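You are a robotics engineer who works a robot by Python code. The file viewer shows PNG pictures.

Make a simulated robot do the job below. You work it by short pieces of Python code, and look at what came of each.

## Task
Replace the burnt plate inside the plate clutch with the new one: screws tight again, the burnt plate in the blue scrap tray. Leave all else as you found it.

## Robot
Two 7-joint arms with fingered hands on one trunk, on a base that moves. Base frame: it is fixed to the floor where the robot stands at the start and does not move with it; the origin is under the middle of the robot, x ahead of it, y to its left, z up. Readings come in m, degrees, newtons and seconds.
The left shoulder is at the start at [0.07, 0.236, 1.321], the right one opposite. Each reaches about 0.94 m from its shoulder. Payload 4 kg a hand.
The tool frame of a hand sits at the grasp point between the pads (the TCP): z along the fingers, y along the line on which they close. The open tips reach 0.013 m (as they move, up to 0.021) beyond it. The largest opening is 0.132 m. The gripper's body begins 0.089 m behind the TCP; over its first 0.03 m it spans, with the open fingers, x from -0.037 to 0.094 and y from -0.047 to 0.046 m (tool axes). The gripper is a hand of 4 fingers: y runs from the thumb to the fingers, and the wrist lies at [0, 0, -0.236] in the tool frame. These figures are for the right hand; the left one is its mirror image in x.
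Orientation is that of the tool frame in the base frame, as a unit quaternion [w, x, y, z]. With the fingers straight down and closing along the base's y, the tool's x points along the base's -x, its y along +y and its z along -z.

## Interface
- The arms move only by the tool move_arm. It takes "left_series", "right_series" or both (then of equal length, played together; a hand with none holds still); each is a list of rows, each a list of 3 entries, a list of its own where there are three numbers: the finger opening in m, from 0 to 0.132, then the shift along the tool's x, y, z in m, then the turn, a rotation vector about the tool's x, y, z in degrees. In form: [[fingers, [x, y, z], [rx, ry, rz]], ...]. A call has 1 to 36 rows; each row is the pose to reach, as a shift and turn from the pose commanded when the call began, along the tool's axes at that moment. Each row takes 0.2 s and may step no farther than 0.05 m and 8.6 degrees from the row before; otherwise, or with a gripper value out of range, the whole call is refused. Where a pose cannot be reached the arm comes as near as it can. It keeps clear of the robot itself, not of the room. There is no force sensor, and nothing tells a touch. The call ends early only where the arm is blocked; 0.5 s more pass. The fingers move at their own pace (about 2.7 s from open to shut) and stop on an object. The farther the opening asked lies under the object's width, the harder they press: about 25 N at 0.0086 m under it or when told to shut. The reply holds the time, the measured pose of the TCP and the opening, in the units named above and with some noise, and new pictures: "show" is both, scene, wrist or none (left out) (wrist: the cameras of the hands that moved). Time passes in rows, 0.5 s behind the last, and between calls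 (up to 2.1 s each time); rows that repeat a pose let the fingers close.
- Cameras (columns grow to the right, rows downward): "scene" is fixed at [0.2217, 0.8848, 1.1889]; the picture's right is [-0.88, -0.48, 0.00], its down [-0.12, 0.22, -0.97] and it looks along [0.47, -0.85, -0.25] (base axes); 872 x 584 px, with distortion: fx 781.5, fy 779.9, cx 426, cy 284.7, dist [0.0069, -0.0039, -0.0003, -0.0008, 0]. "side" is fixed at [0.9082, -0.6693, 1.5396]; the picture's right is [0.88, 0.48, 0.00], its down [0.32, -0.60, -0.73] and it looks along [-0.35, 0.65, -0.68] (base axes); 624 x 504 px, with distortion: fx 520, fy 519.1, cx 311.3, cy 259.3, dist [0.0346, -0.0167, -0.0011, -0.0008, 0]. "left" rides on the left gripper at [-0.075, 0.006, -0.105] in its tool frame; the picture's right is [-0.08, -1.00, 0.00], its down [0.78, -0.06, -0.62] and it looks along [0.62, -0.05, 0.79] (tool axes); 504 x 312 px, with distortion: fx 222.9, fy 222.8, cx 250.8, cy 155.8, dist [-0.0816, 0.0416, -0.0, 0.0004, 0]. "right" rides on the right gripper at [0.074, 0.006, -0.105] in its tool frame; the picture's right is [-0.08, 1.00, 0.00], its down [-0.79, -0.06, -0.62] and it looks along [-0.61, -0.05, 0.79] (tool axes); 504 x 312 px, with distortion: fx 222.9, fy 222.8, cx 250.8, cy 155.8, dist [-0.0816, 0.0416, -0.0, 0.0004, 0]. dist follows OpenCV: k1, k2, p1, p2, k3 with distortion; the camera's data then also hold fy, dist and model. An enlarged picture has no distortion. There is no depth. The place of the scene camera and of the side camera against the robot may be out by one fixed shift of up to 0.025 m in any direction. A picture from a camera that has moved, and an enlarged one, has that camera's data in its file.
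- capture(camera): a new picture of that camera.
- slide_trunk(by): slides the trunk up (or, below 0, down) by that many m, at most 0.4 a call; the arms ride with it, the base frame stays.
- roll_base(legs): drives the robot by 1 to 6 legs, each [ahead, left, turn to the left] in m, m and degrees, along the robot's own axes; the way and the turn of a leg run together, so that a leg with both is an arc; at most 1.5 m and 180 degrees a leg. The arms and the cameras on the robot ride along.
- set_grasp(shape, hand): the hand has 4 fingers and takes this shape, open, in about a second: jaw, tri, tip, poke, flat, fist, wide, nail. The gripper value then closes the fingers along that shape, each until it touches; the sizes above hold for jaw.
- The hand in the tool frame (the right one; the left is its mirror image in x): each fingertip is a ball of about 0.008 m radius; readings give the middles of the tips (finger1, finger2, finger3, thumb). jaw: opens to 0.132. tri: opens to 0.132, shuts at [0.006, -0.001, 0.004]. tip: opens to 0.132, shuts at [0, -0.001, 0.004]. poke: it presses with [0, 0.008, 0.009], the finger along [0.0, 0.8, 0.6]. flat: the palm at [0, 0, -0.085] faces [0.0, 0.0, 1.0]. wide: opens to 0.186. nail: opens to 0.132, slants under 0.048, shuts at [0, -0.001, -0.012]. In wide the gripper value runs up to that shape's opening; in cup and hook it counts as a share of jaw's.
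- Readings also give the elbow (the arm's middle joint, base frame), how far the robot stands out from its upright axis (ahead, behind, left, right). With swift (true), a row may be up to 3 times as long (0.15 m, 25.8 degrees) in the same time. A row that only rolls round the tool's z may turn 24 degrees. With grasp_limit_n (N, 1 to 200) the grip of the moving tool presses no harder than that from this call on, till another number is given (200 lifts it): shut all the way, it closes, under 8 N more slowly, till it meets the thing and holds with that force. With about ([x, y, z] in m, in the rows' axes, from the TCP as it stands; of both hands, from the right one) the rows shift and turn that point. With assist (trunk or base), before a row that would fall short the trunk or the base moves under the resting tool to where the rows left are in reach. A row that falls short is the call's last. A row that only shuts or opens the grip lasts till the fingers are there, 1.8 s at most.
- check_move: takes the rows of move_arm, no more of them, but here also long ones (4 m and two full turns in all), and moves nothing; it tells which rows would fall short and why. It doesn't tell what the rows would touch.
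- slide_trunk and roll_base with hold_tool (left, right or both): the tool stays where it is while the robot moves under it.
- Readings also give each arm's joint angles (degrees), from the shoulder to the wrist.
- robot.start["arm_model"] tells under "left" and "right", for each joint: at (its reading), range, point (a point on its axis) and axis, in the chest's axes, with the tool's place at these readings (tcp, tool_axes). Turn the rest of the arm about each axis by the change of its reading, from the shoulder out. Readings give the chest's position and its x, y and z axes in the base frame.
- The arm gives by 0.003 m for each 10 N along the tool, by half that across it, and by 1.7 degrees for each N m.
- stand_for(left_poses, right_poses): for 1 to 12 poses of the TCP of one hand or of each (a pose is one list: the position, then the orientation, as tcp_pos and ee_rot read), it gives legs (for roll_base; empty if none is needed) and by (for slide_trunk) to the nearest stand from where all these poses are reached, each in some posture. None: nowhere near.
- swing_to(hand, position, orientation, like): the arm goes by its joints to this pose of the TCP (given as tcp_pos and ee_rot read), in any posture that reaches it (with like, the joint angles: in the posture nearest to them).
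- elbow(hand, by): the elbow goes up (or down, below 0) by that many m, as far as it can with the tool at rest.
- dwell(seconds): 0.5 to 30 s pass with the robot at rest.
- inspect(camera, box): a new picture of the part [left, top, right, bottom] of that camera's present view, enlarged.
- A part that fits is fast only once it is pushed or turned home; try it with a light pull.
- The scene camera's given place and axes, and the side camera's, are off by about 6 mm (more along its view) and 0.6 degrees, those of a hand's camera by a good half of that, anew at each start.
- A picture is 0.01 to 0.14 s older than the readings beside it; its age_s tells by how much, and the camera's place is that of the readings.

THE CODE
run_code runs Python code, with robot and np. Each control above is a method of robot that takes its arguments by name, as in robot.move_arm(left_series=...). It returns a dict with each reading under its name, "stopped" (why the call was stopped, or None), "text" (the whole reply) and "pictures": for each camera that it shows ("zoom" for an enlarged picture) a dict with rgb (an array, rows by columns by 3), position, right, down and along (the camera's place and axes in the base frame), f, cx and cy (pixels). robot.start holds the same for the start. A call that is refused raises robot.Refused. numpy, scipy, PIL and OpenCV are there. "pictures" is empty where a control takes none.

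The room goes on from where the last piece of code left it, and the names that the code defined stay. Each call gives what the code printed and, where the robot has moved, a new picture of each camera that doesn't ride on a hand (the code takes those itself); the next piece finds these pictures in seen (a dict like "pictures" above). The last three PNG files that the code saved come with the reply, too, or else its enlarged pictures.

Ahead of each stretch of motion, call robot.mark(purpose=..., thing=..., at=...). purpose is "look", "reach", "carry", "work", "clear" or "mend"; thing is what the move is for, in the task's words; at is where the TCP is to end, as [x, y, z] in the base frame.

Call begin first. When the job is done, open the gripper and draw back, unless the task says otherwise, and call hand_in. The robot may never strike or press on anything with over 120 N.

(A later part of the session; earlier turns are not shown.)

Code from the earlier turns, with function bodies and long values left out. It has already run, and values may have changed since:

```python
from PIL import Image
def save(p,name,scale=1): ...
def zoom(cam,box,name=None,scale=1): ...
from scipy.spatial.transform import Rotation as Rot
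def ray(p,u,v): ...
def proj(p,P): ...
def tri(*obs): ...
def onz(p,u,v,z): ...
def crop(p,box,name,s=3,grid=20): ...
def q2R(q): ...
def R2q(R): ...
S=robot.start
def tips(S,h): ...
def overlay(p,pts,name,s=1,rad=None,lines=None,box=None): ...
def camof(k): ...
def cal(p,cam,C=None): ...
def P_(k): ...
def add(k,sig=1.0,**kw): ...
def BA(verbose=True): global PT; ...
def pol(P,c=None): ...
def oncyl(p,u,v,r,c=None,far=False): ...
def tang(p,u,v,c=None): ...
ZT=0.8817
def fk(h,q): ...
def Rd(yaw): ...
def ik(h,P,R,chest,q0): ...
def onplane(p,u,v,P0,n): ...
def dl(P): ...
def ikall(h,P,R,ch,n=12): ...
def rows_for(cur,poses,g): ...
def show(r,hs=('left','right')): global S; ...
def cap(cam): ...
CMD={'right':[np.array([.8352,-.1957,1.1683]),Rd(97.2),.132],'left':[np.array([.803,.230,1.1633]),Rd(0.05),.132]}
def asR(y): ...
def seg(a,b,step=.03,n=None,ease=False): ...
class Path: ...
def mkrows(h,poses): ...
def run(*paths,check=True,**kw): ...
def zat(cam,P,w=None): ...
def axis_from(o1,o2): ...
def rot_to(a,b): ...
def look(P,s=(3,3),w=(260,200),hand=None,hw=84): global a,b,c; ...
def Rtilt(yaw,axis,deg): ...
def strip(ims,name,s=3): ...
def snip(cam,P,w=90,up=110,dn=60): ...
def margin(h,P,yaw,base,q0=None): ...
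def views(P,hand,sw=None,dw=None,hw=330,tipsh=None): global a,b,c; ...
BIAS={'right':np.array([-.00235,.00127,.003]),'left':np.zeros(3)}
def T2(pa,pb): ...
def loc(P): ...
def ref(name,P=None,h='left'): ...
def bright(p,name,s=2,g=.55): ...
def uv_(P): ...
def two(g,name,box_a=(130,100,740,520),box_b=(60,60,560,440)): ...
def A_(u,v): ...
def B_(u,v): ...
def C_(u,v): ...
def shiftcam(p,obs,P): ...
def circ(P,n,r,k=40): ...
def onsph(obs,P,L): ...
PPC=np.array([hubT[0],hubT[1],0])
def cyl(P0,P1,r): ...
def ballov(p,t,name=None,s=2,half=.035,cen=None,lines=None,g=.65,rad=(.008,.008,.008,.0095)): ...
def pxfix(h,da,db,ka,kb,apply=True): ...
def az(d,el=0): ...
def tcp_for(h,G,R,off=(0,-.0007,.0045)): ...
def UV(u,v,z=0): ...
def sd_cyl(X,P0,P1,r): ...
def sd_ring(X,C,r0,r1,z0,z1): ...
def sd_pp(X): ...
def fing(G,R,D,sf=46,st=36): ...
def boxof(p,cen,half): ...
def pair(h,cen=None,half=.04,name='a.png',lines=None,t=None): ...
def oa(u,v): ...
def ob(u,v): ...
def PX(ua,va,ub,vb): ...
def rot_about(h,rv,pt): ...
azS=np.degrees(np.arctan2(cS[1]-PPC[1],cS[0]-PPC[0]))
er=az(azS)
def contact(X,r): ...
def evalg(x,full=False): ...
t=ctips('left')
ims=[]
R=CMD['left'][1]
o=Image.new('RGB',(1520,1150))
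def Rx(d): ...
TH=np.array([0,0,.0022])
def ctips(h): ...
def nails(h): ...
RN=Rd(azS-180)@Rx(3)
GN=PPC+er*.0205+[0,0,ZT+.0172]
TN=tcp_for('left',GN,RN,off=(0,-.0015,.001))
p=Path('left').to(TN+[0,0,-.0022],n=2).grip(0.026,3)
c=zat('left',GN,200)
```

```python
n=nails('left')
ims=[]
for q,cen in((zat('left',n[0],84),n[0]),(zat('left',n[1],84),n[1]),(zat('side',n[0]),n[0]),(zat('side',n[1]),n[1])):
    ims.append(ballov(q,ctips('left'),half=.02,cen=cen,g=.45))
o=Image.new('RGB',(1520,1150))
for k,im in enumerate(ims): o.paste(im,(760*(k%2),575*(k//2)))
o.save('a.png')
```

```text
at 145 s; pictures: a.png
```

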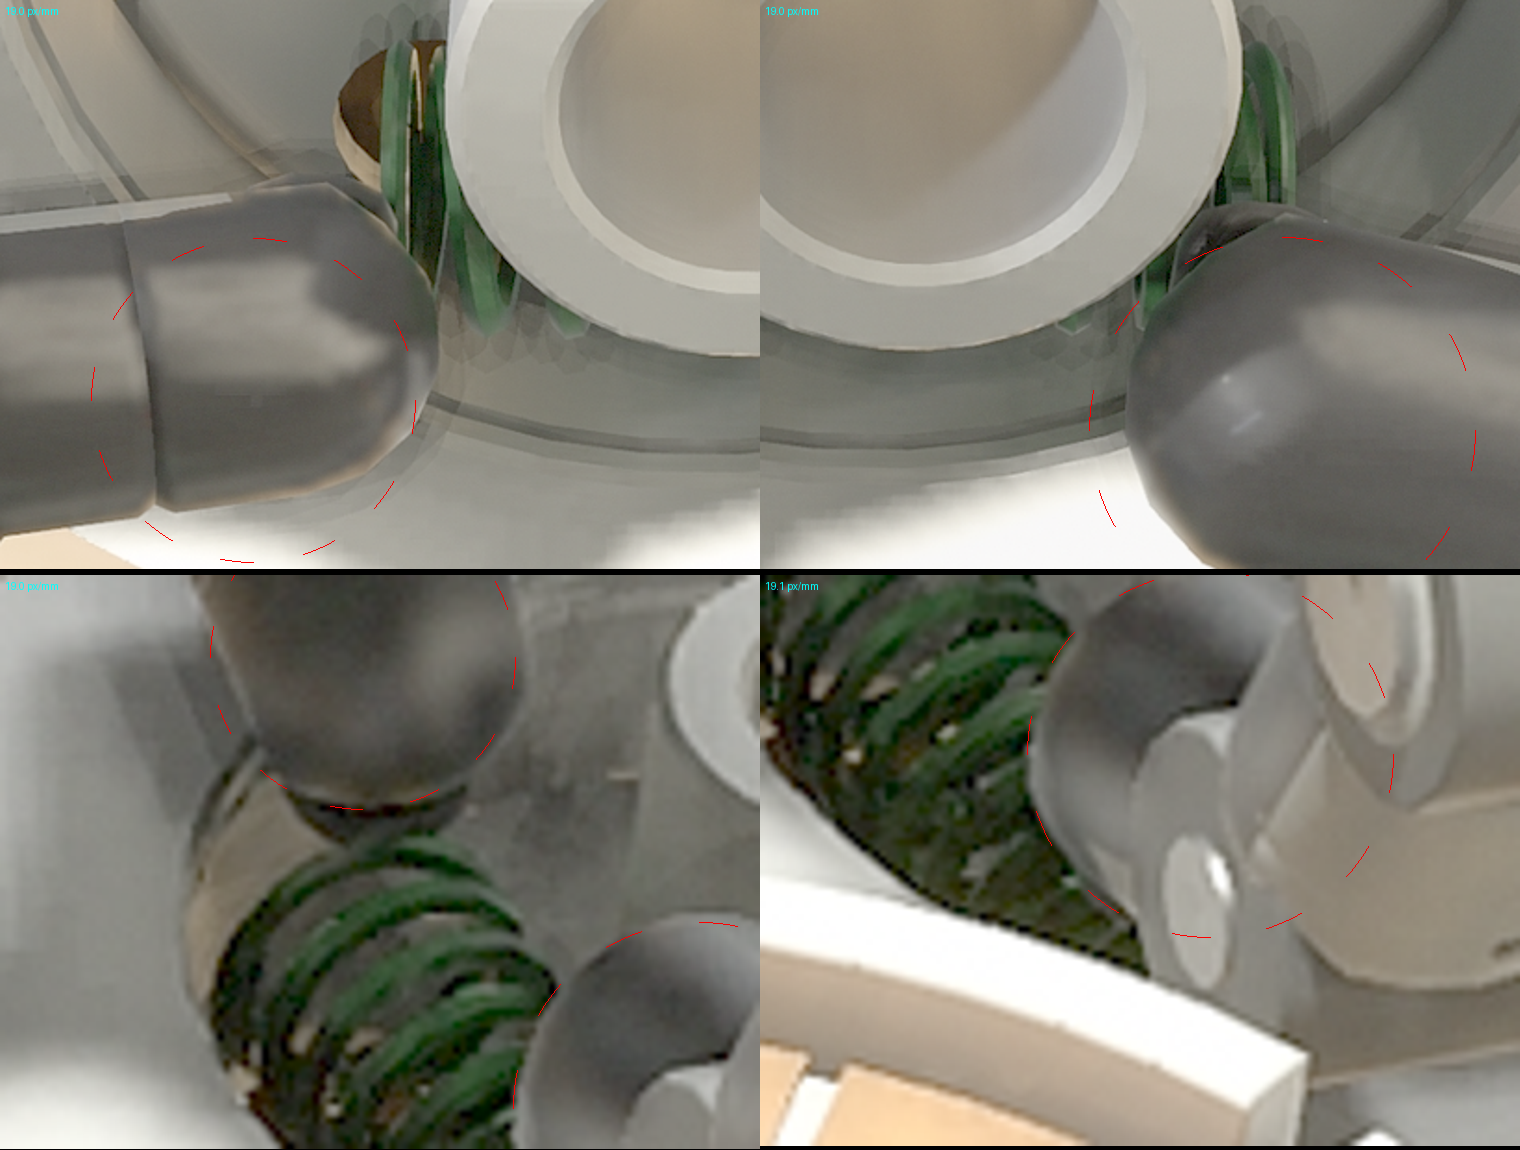

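```python
az3=228.5;er=az(az3);et=az(az3+90)
cS=PPC+er*.022+[0,0,ZT+.0022+.0081]
RN=Rot.from_rotvec(-et*np.radians(20)).as_matrix()@Rd(az3-180)@Rx(1.5)
if RN[:,2]@er<0: RN=Rot.from_rotvec(et*np.radians(20)).as_matrix()@Rd(az3-180)@Rx(1.5)
GN=cS-RN[:,2]*(.0081-.0036)
TN=tcp_for('left',GN,RN,off=(0,-.0015,-.0004))
tt=TN+BIAS['left']+np.array(S['left_fingertips'])@RN.T
print(RN[:,2]@er,np.round(tt[:,2]-ZT,4))
P0=CMD['left'][0]
p=Path('left').to(P0+[0,0,.002],g=0.042,n=1).to(TN+[0,0,.006],y=RN,n=3).to(TN+[0,0,.0012],n=1)
run(p)
print(S['left_fingertips'],(nails('left')-GN)@np.c_[er,et,[0,0,1]]*1000)
def four(cams=('left','left','side','side'),pts=None,half=.02,g=.5,name='a.png',h='left'):
    n=nails(h) if pts is None else pts;ims=[]
    for k,cam in enumerate(cams):
        cen=n[k%2];q=zat(cam,cen,84*half/.02 if cam in('left','right') else None);ims.append(ballov(q,ctips(h),half=half,cen=cen,g=g))
    o=Image.new('RGB',(1520,575*((len(ims)+1)//2)))
    for k,im in enumerate(ims): o.paste(im,(760*(k%2),575*(k//2)))
    o.save(name)
four()
```

```text
0.34190294156469464 [0.0151 0.0241 0.0307 0.0269]
t 146.4 stopped None
left [0.6556 0.1125 0.8944] yaw 49.0 z [-0.2085 -0.2698 -0.9401] gap 0.0407 [92, 62, -116, 107, -64, 14, -87]
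 rows 5 reading-cmd mm [-2.7  0.9 -0.1]
[[-0.0234, 0.1023, -0.012], [-0.0001, 0.0281, -0.011], [0.0231, 0.1017, -0.0119], [-0.0001, -0.0302, -0.0123]] [[ -0.0816 -24.3074   1.1317]
 [  0.2498  22.7341   0.2212]]
at 146 s; pictures: scene, side, a.png
```

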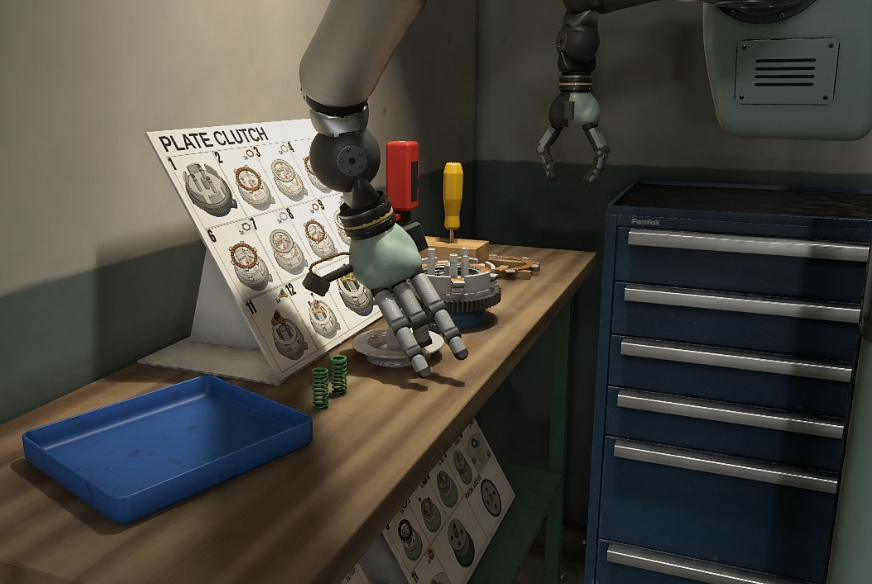

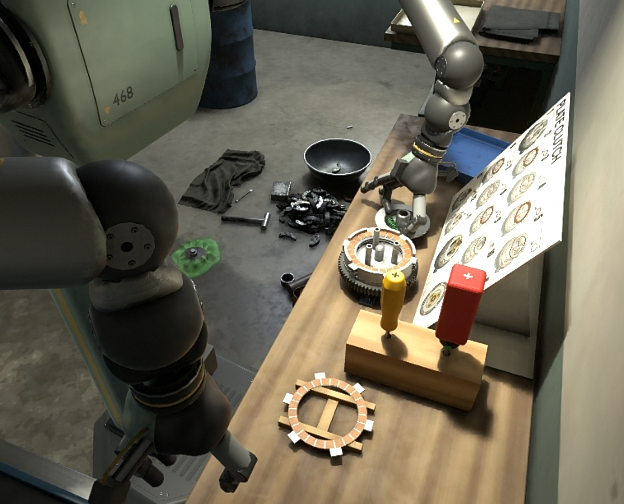

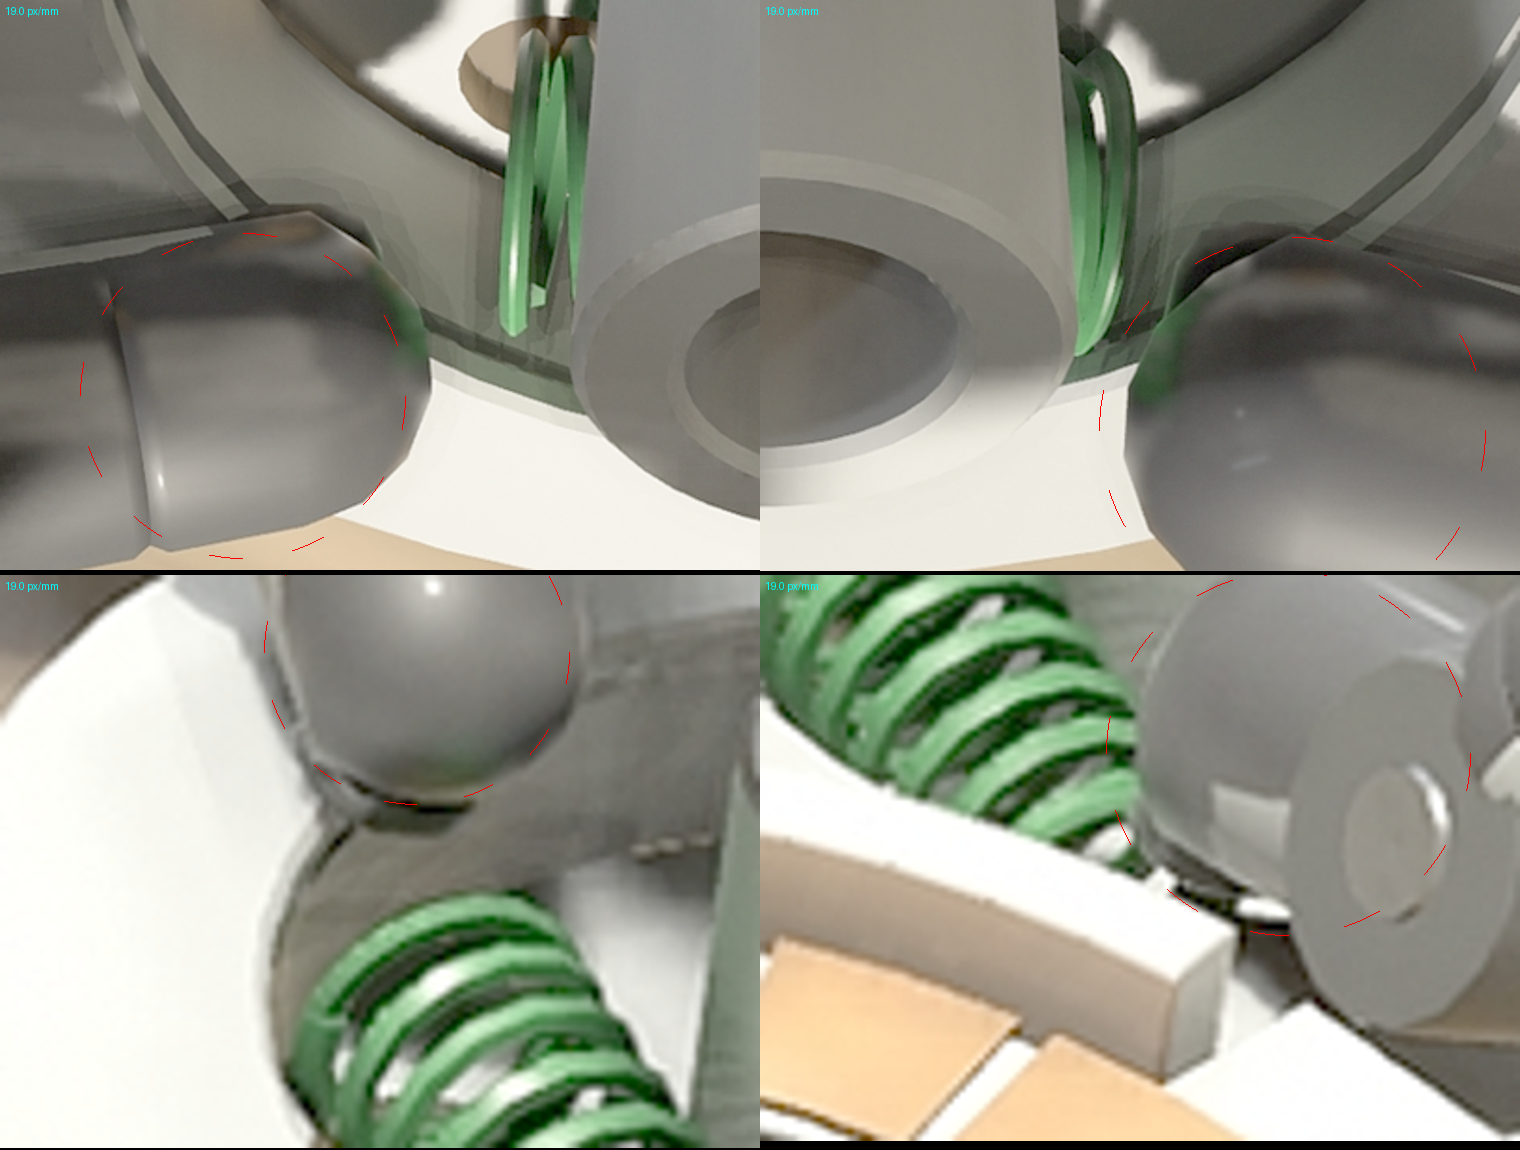

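```python
p=Path('left').to(TN+et*.0012+[0,0,-.0003],g=0.035,n=2).grip(0.027,2)
run(p)
print(S['left_fingertips'],(nails('left')-GN)@np.c_[er,et,[0,0,1]]*1000)
four()
```

```text
t 148.2 stopped None
left [0.6572 0.1112 0.8944] yaw 49.0 z [-0.2085 -0.2698 -0.9401] gap 0.0299 [92, 61, -116, 107, -64, 14, -87]
 rows 4 reading-cmd mm [-2.   0.4  1.4]
[[-0.0231, 0.0912, -0.0032], [-0.0002, 0.022, -0.0113], [0.0233, 0.0905, -0.0044], [0.0004, -0.024, -0.0138]] [[ -0.3327 -17.0173   0.0293]
 [  0.2623  17.697    0.1487]]
at 148 s; pictures: scene, side, a.png
```

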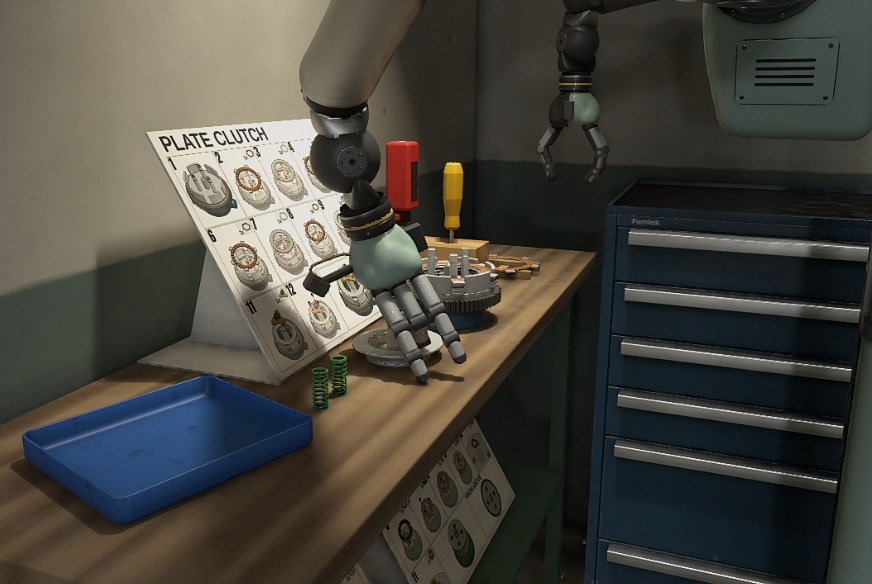

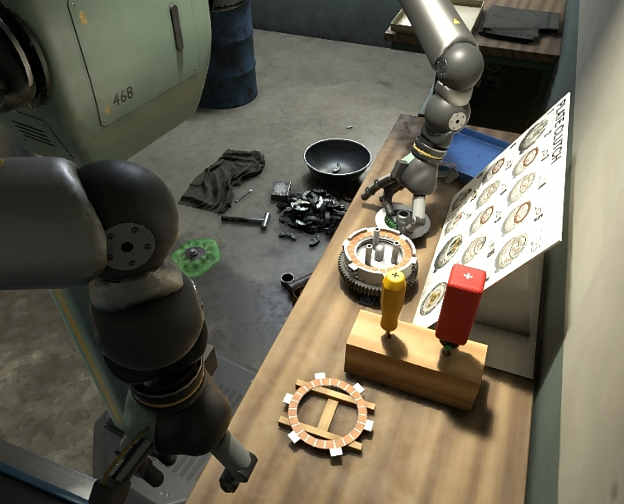

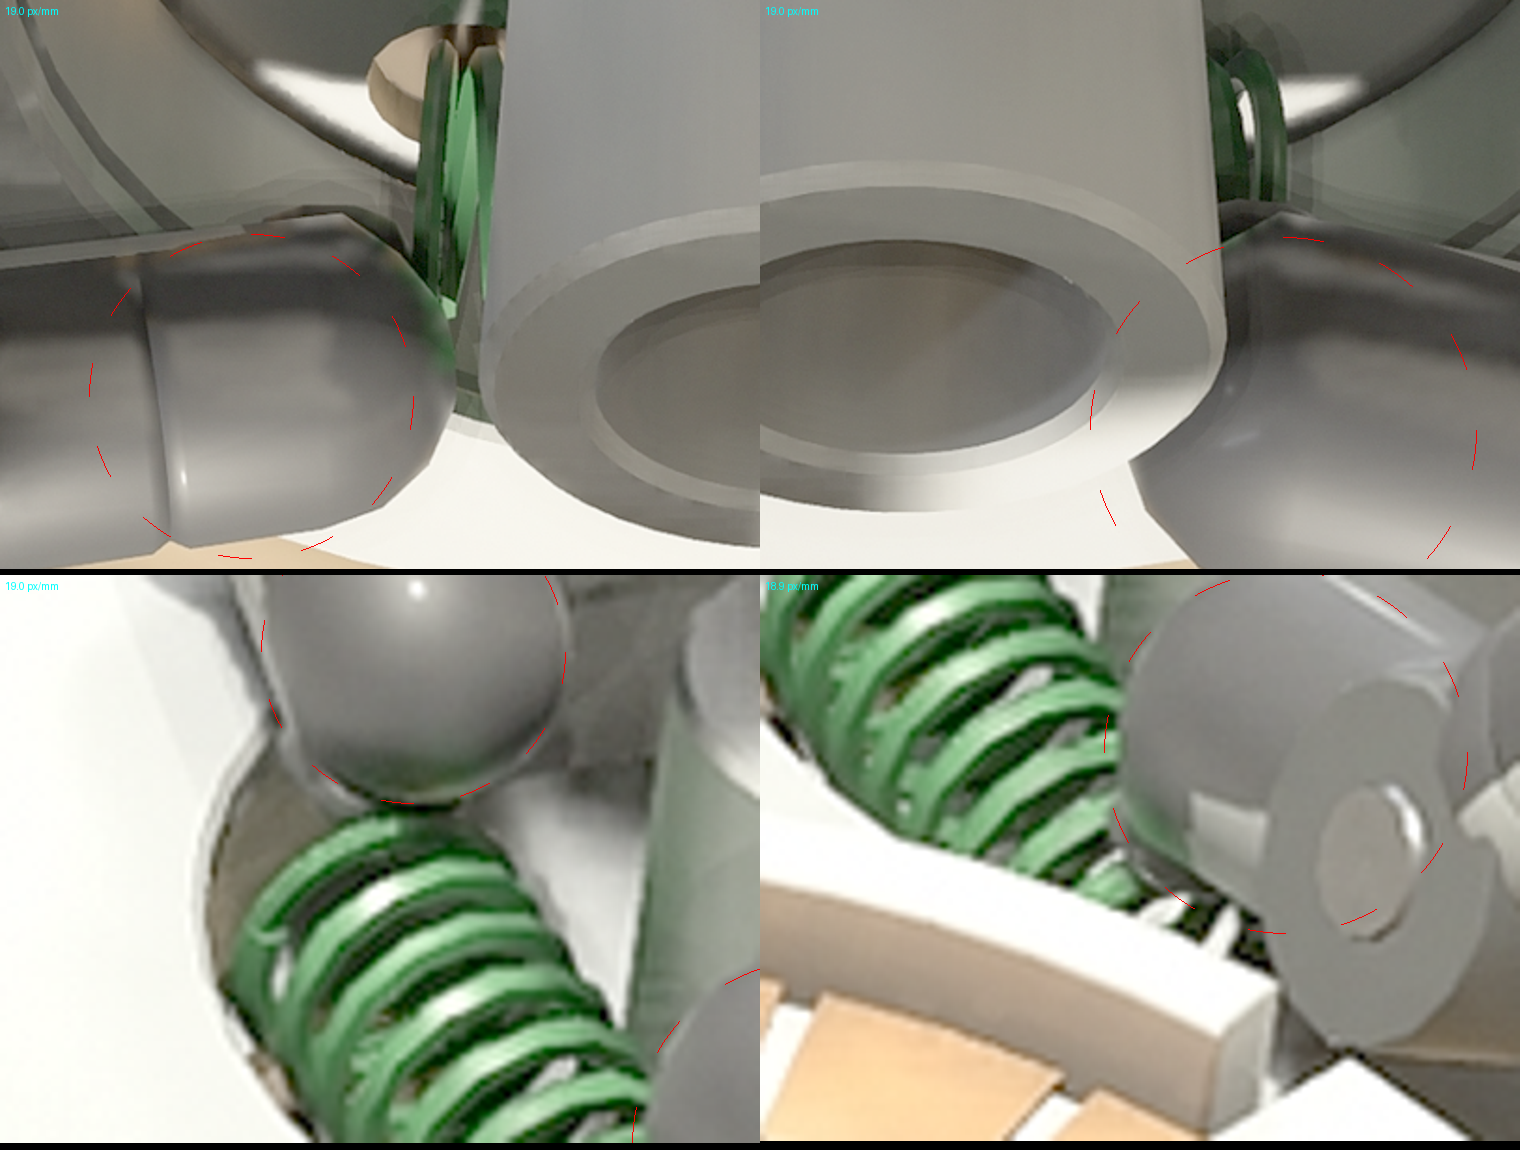

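```python
p=Path('left').by([0,0,.010],n=2)
run(p)
print(S['left_fingertips'])
four()
```

```text
t 149.2 stopped None
left [0.6574 0.1116 0.9044] yaw 49.0 z [-0.2085 -0.2698 -0.9401] gap 0.0268 [93, 62, -116, 108, -65, 14, -86]
 rows 2 reading-cmd mm [-1.8  0.8  1.4]
[[-0.0234, 0.1023, -0.0123], [-0.0003, 0.0211, -0.0103], [0.0229, 0.1025, -0.0122], [0.0002, -0.0226, -0.0117]]
at 149 s; pictures: scene, side, a.png
```

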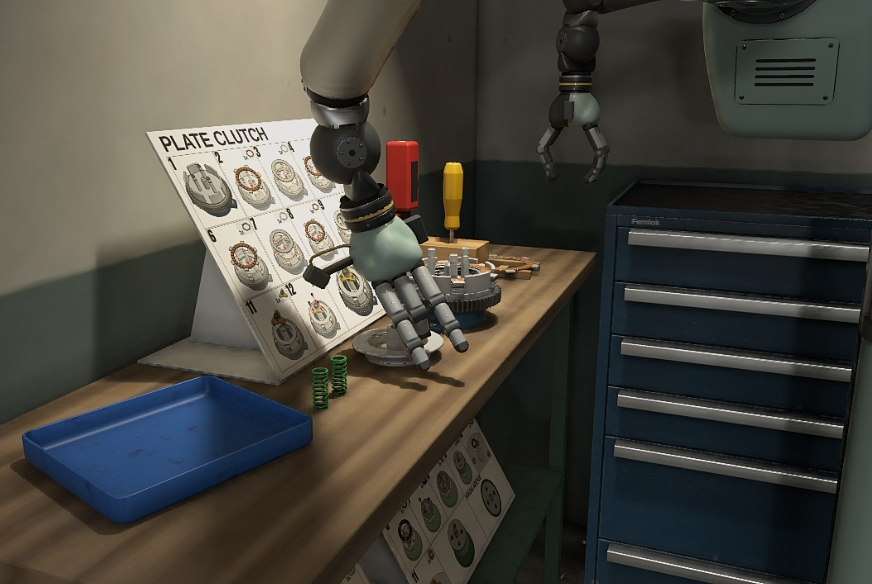

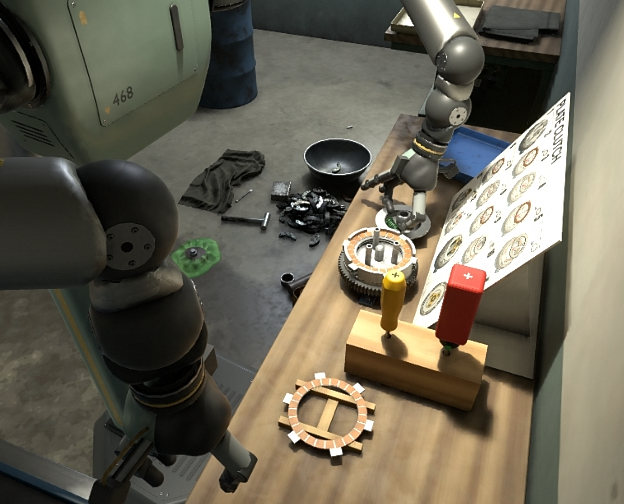

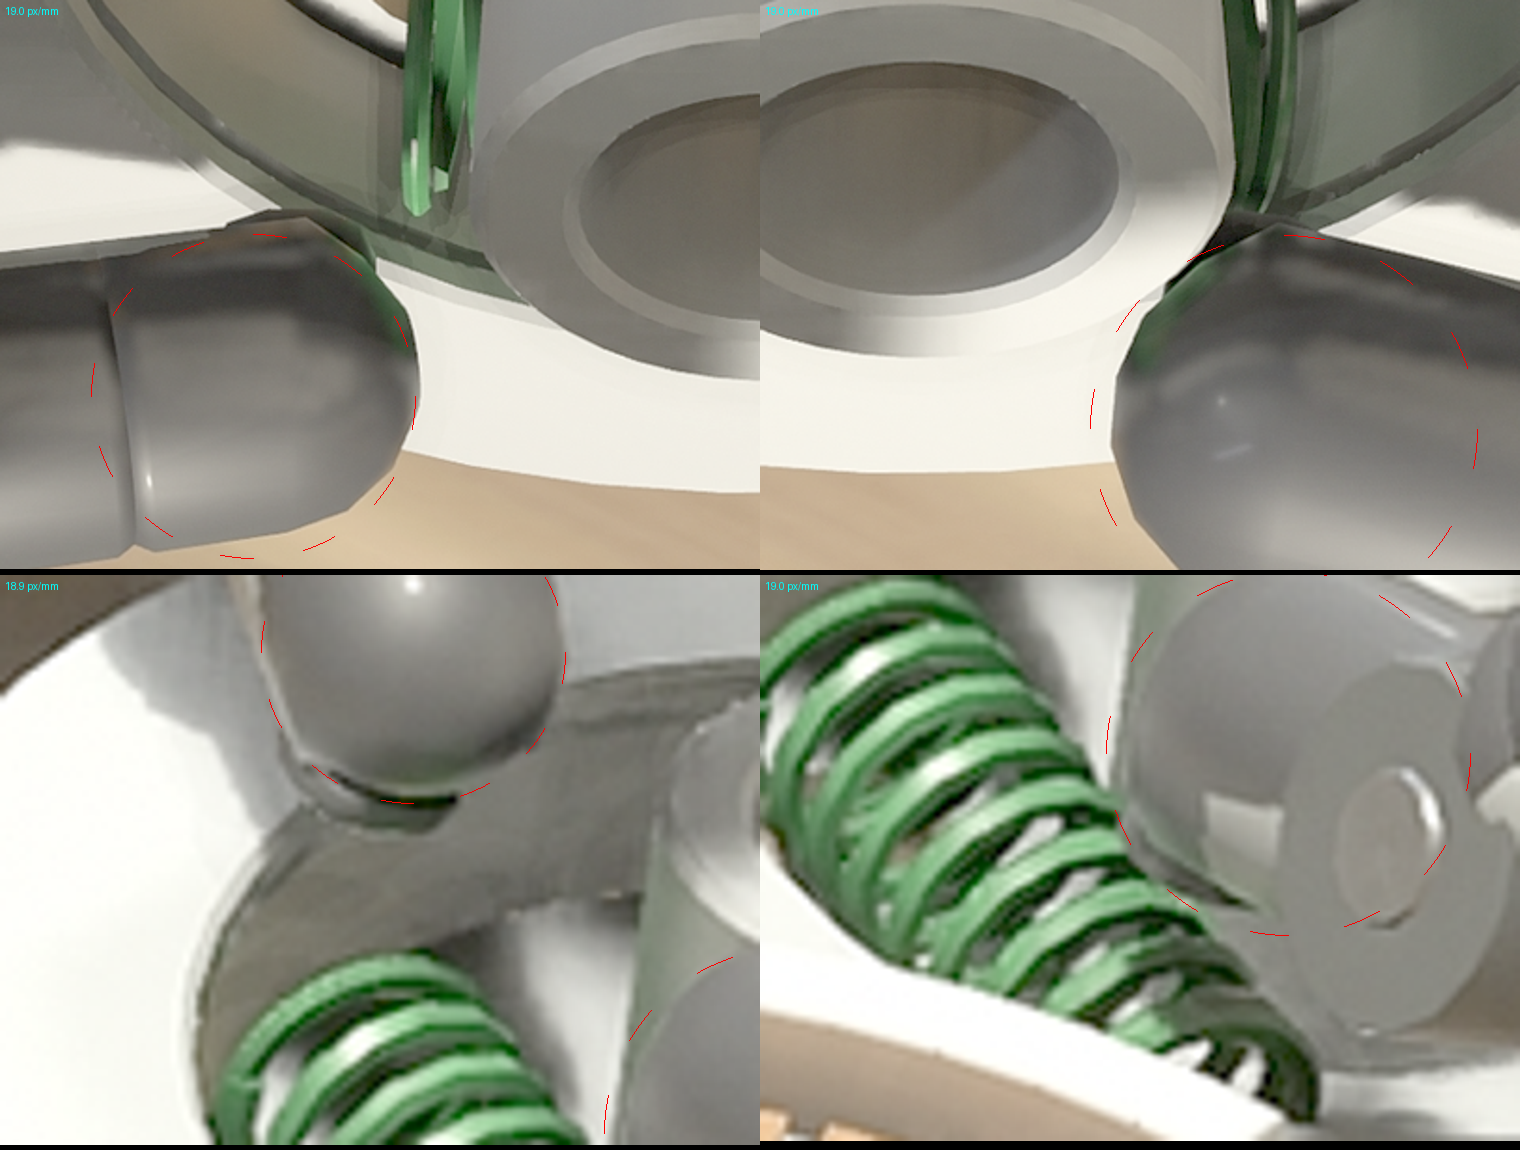

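```python
RN=RN@Rx(-3)
TN2=tcp_for('left',GN+et*.0022+[0,0,-.0010],RN,off=(0,-.001,-.0004))
p=Path('left').to(TN2+[0,0,.006],y=RN,g=0.040,n=2).to(TN2,n=2)
run(p,grasp_limit_n=1)
print(S['left_fingertips'],(nails('left')-GN)@np.c_[er,et,[0,0,1]]*1000)
four()
```

```text
t 150.2 stopped None
left [0.6574 0.1098 0.8946] yaw 48.0 z [-0.2449 -0.2432 -0.9386] gap 0.0382 [92, 59, -116, 105, -66, 15, -87]
 rows 4 reading-cmd mm [-2.9 -0.1  2.2]
[[-0.0234, 0.1023, -0.0123], [-0.0003, 0.0277, -0.0114], [0.0229, 0.1025, -0.0122], [0.0005, -0.0285, -0.0127]] [[ -0.8333 -21.1658   0.4124]
 [  1.0726  23.6612  -2.4851]]
at 150 s; pictures: scene, side, a.png
```

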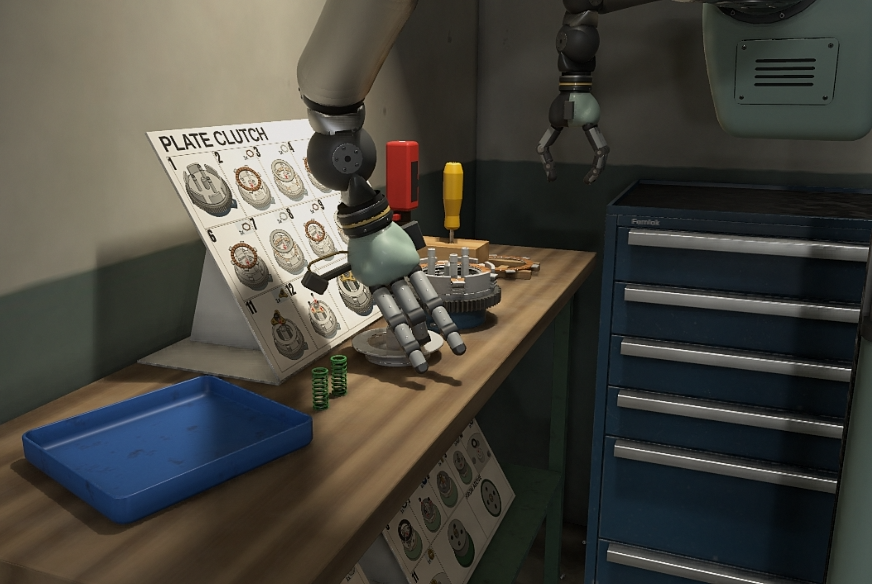

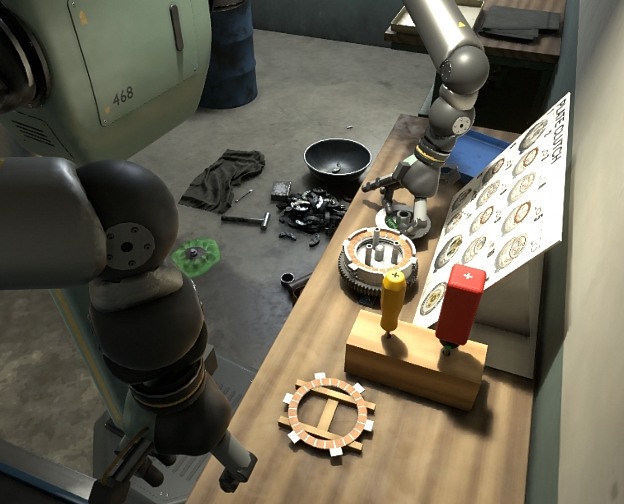

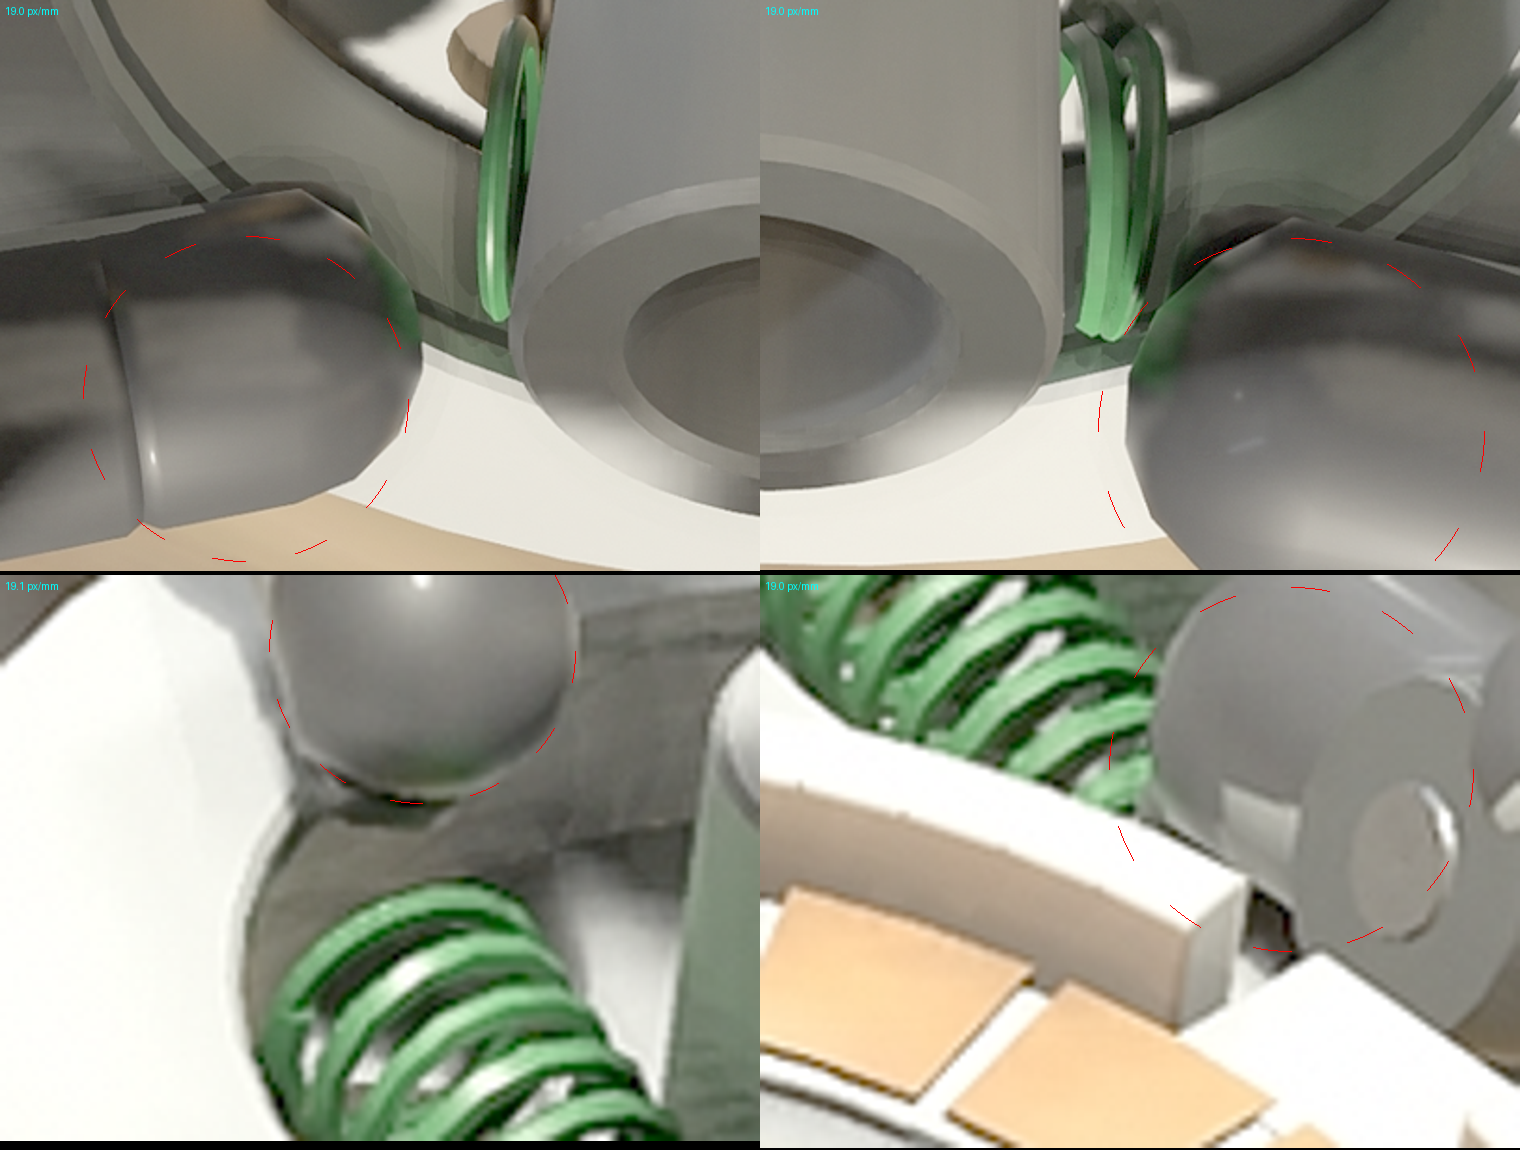

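```python
p=Path('left').to(TN2+[0,0,-.0008]-er*.0005,g=0.034,n=1).grip(0.029,2)
run(p)
print(S['left_fingertips'],(nails('left')-GN)@np.c_[er,et,[0,0,1]]*1000)
four()
```

```text
t 156.4 stopped None
left [0.6596 0.1107 0.8948] yaw 48.1 z [-0.2411 -0.2419 -0.9399] gap 0.0367 [92, 59, -116, 105, -66, 15, -87]
 rows 3 reading-cmd mm [-1.   0.4  3.2]
[[-0.0231, 0.0987, -0.0083], [0.0002, 0.0266, -0.0111], [0.023, 0.1011, -0.0105], [0.0001, -0.0278, -0.0128]] [[ -0.751  -20.074   -0.5255]
 [  0.1563  22.9641  -3.3107]]
at 157 s; pictures: scene, side, a.png
```

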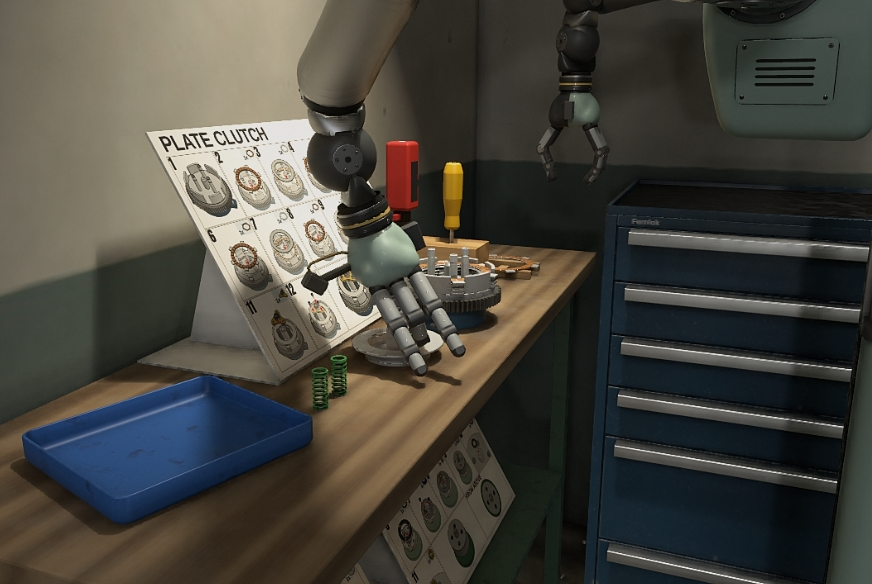

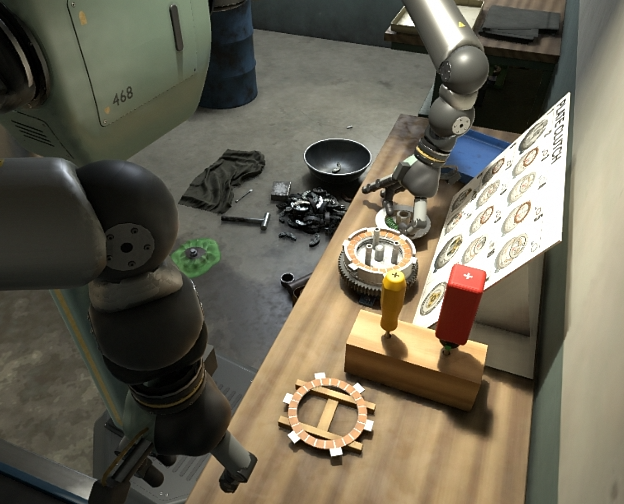

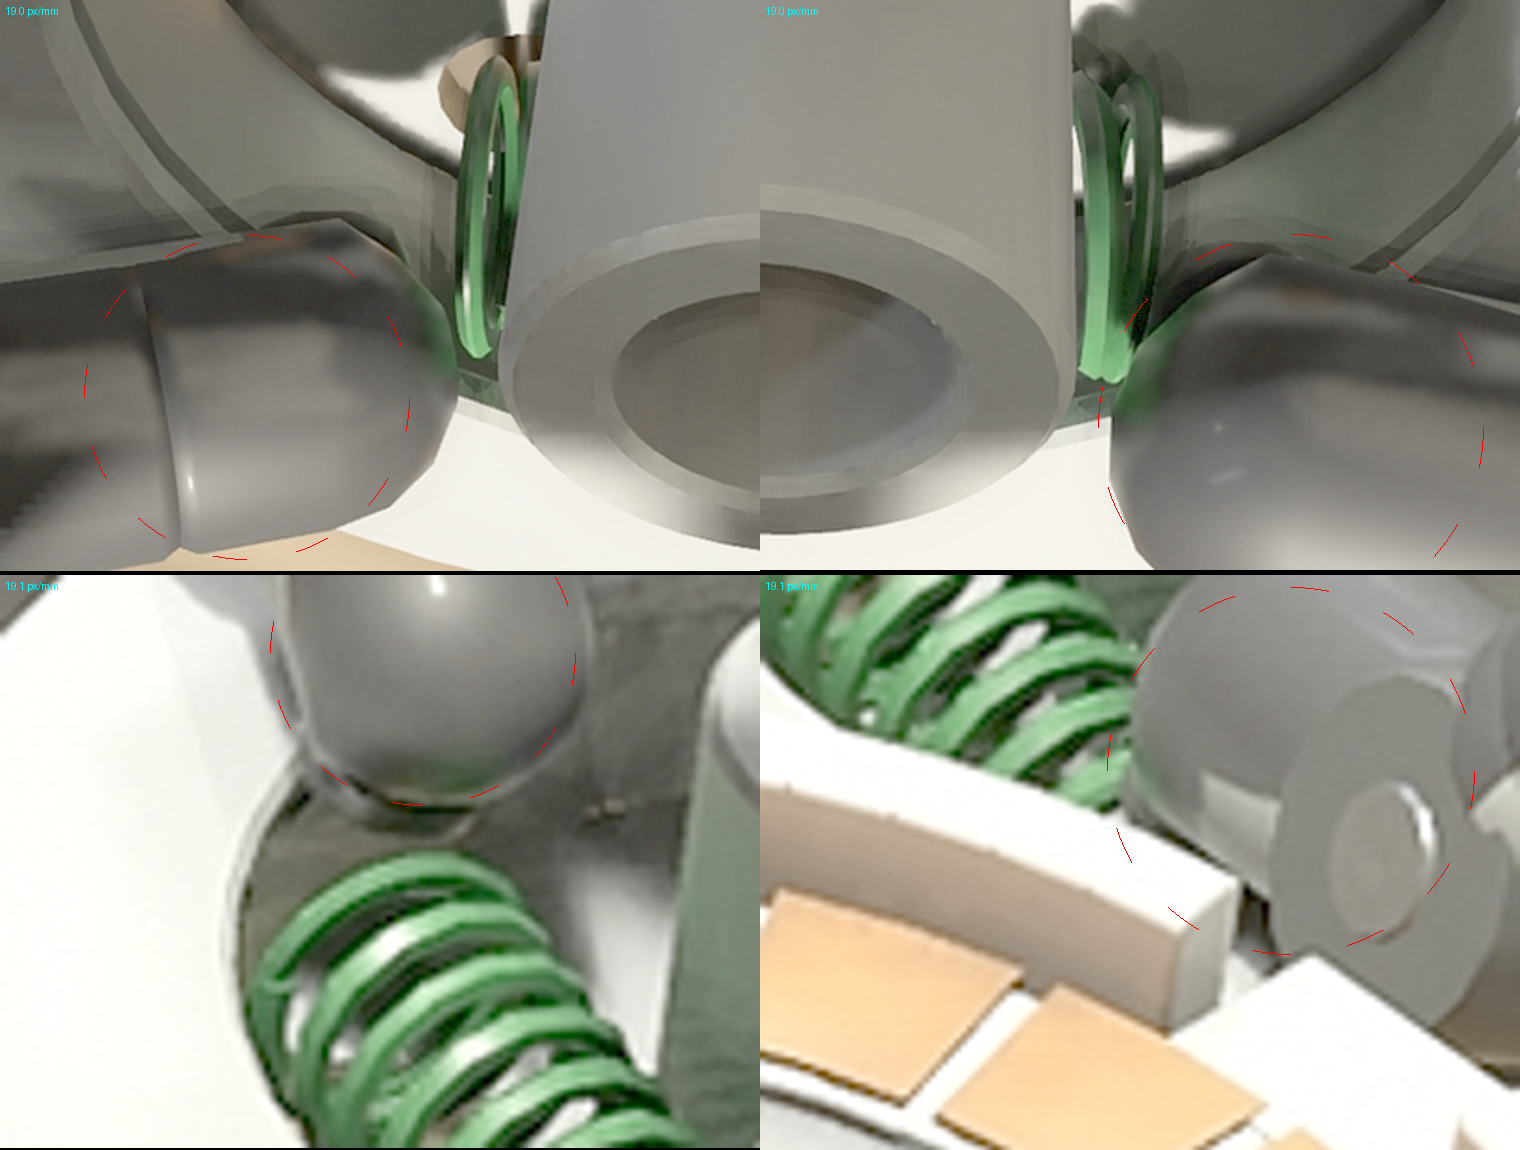

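```python
p=Path('left').grip(0.0322,1)
run(p,grasp_limit_n=4)
print(S['left_fingertips'],(nails('left')-GN)@np.c_[er,et,[0,0,1]]*1000)
four()
```

```text
t 159.8 stopped None
left [0.6597 0.1107 0.8946] yaw 48.1 z [-0.2411 -0.2419 -0.9399] gap 0.0341 [92, 59, -116, 105, -66, 15, -87]
 rows 1 reading-cmd mm [-0.9  0.4  3. ]
[[-0.0228, 0.0934, -0.0032], [-0.0007, 0.0254, -0.0116], [0.0234, 0.0937, -0.004], [0.0005, -0.0264, -0.0138]] [[ -1.757  -18.8614  -0.3931]
 [  0.1777  21.5907  -2.2001]]
at 160 s; pictures: scene, side, a.png
```

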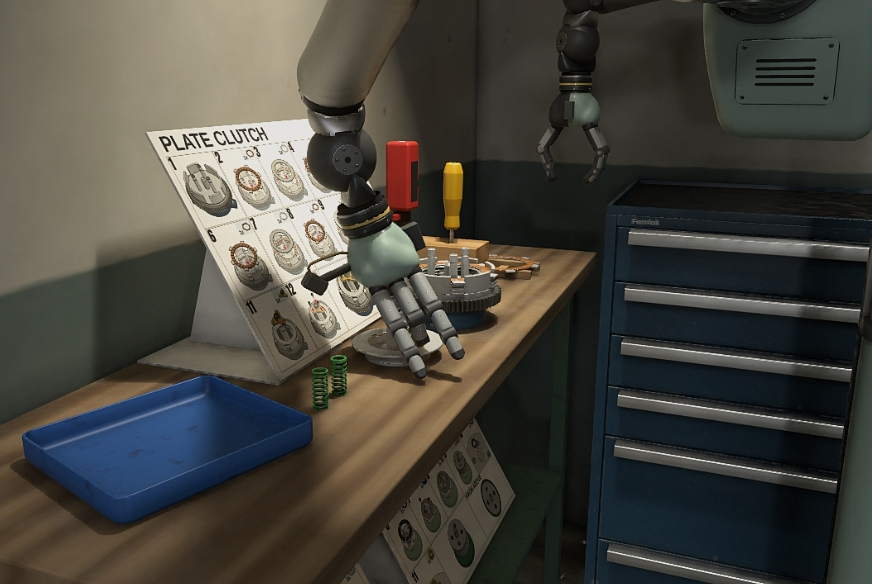

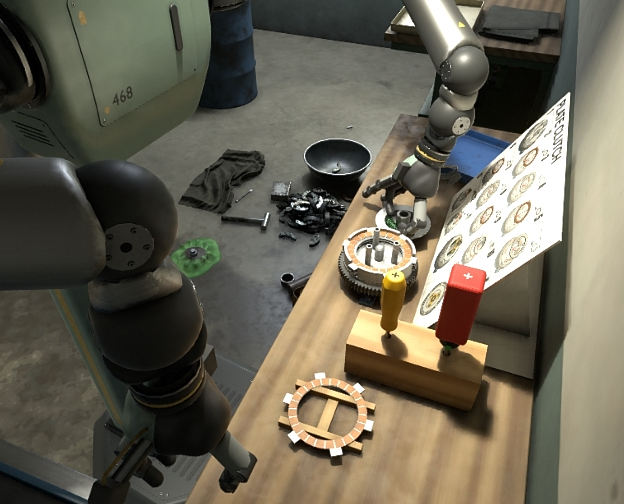

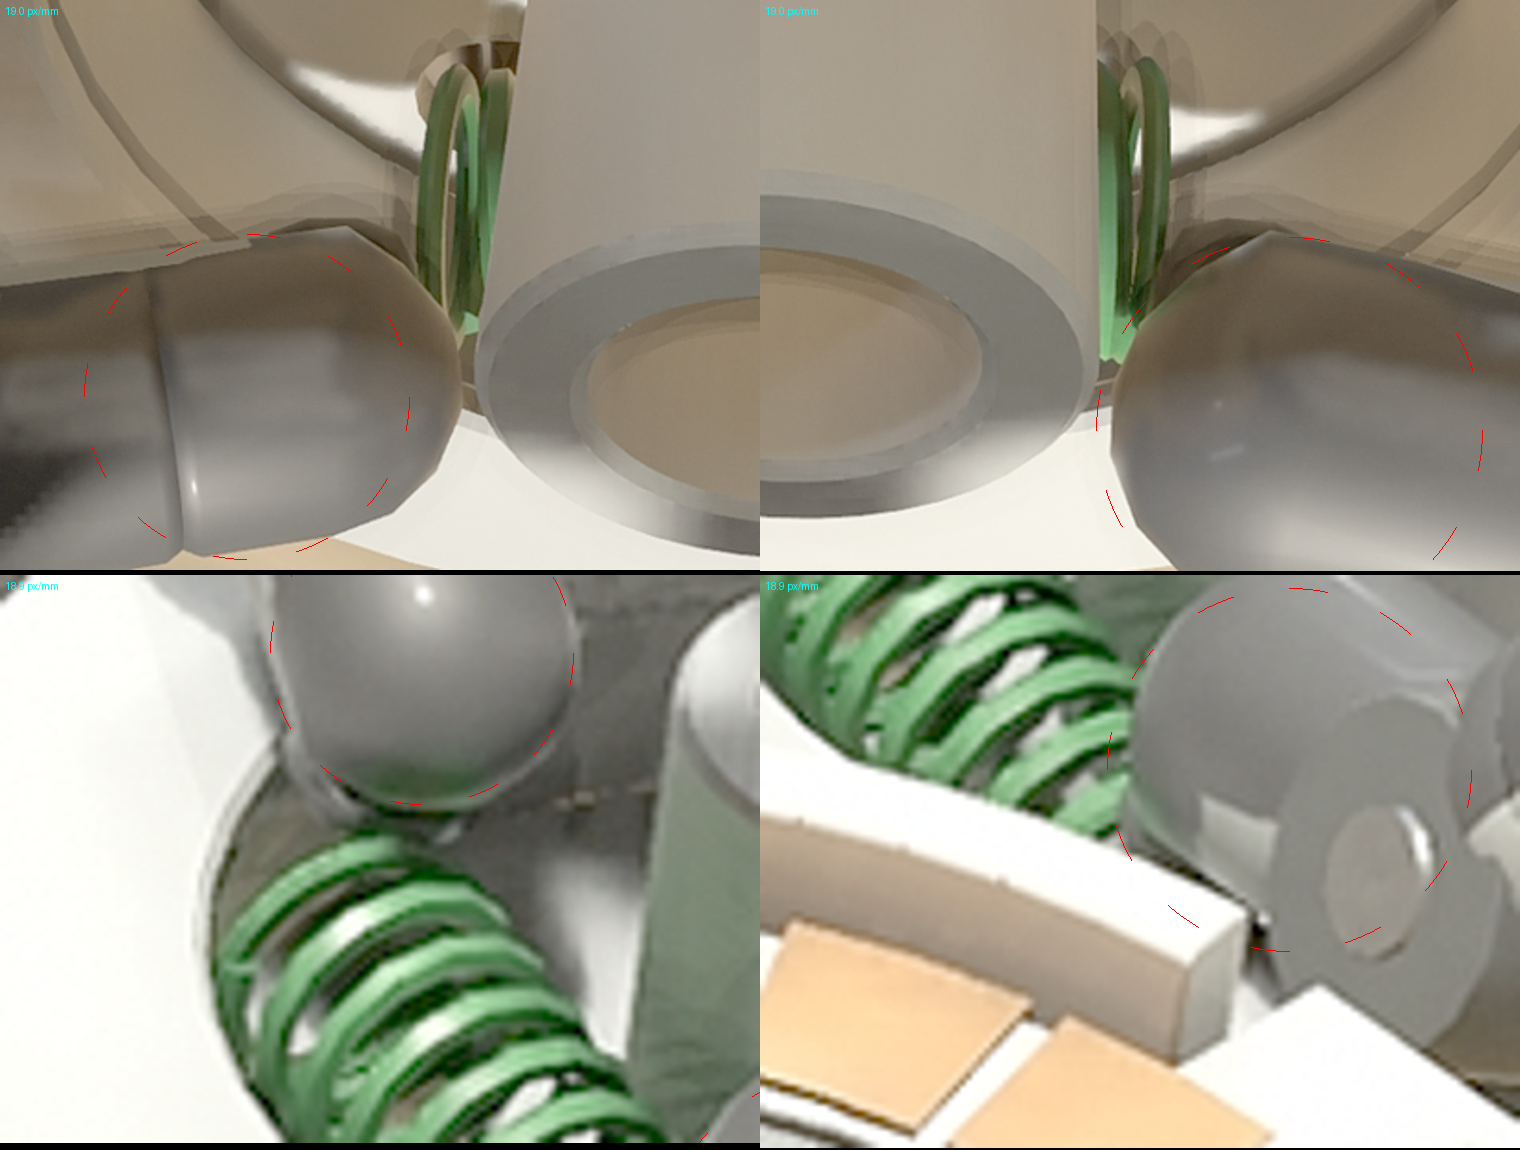

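```python
Pn,Rn=rot_about('left',CMD['left'][1][:,0]*np.radians(2.2),nails('left')[0])
p=Path('left').to(Pn+[0,0,-.0003],y=Rn,n=2).to(Pn+[0,0,.003],n=2).to(Pn+[0,0,.010],n=2)
run(p)
print(S['left_fingertips'])
four()
```

```text
t 161.5 stopped None
left [0.6594 0.1099 0.9036] yaw 48.6 z [-0.2197 -0.2651 -0.9389] gap 0.0332 [92, 61, -116, 107, -65, 14, -87]
 rows 6 reading-cmd mm [-1.5 -0.5  1.3]
[[-0.0238, 0.0943, -0.0053], [-0.0007, 0.0254, -0.0116], [0.023, 0.0921, -0.003], [0.0005, -0.0264, -0.0138]]
at 162 s; pictures: scene, side, a.png
```

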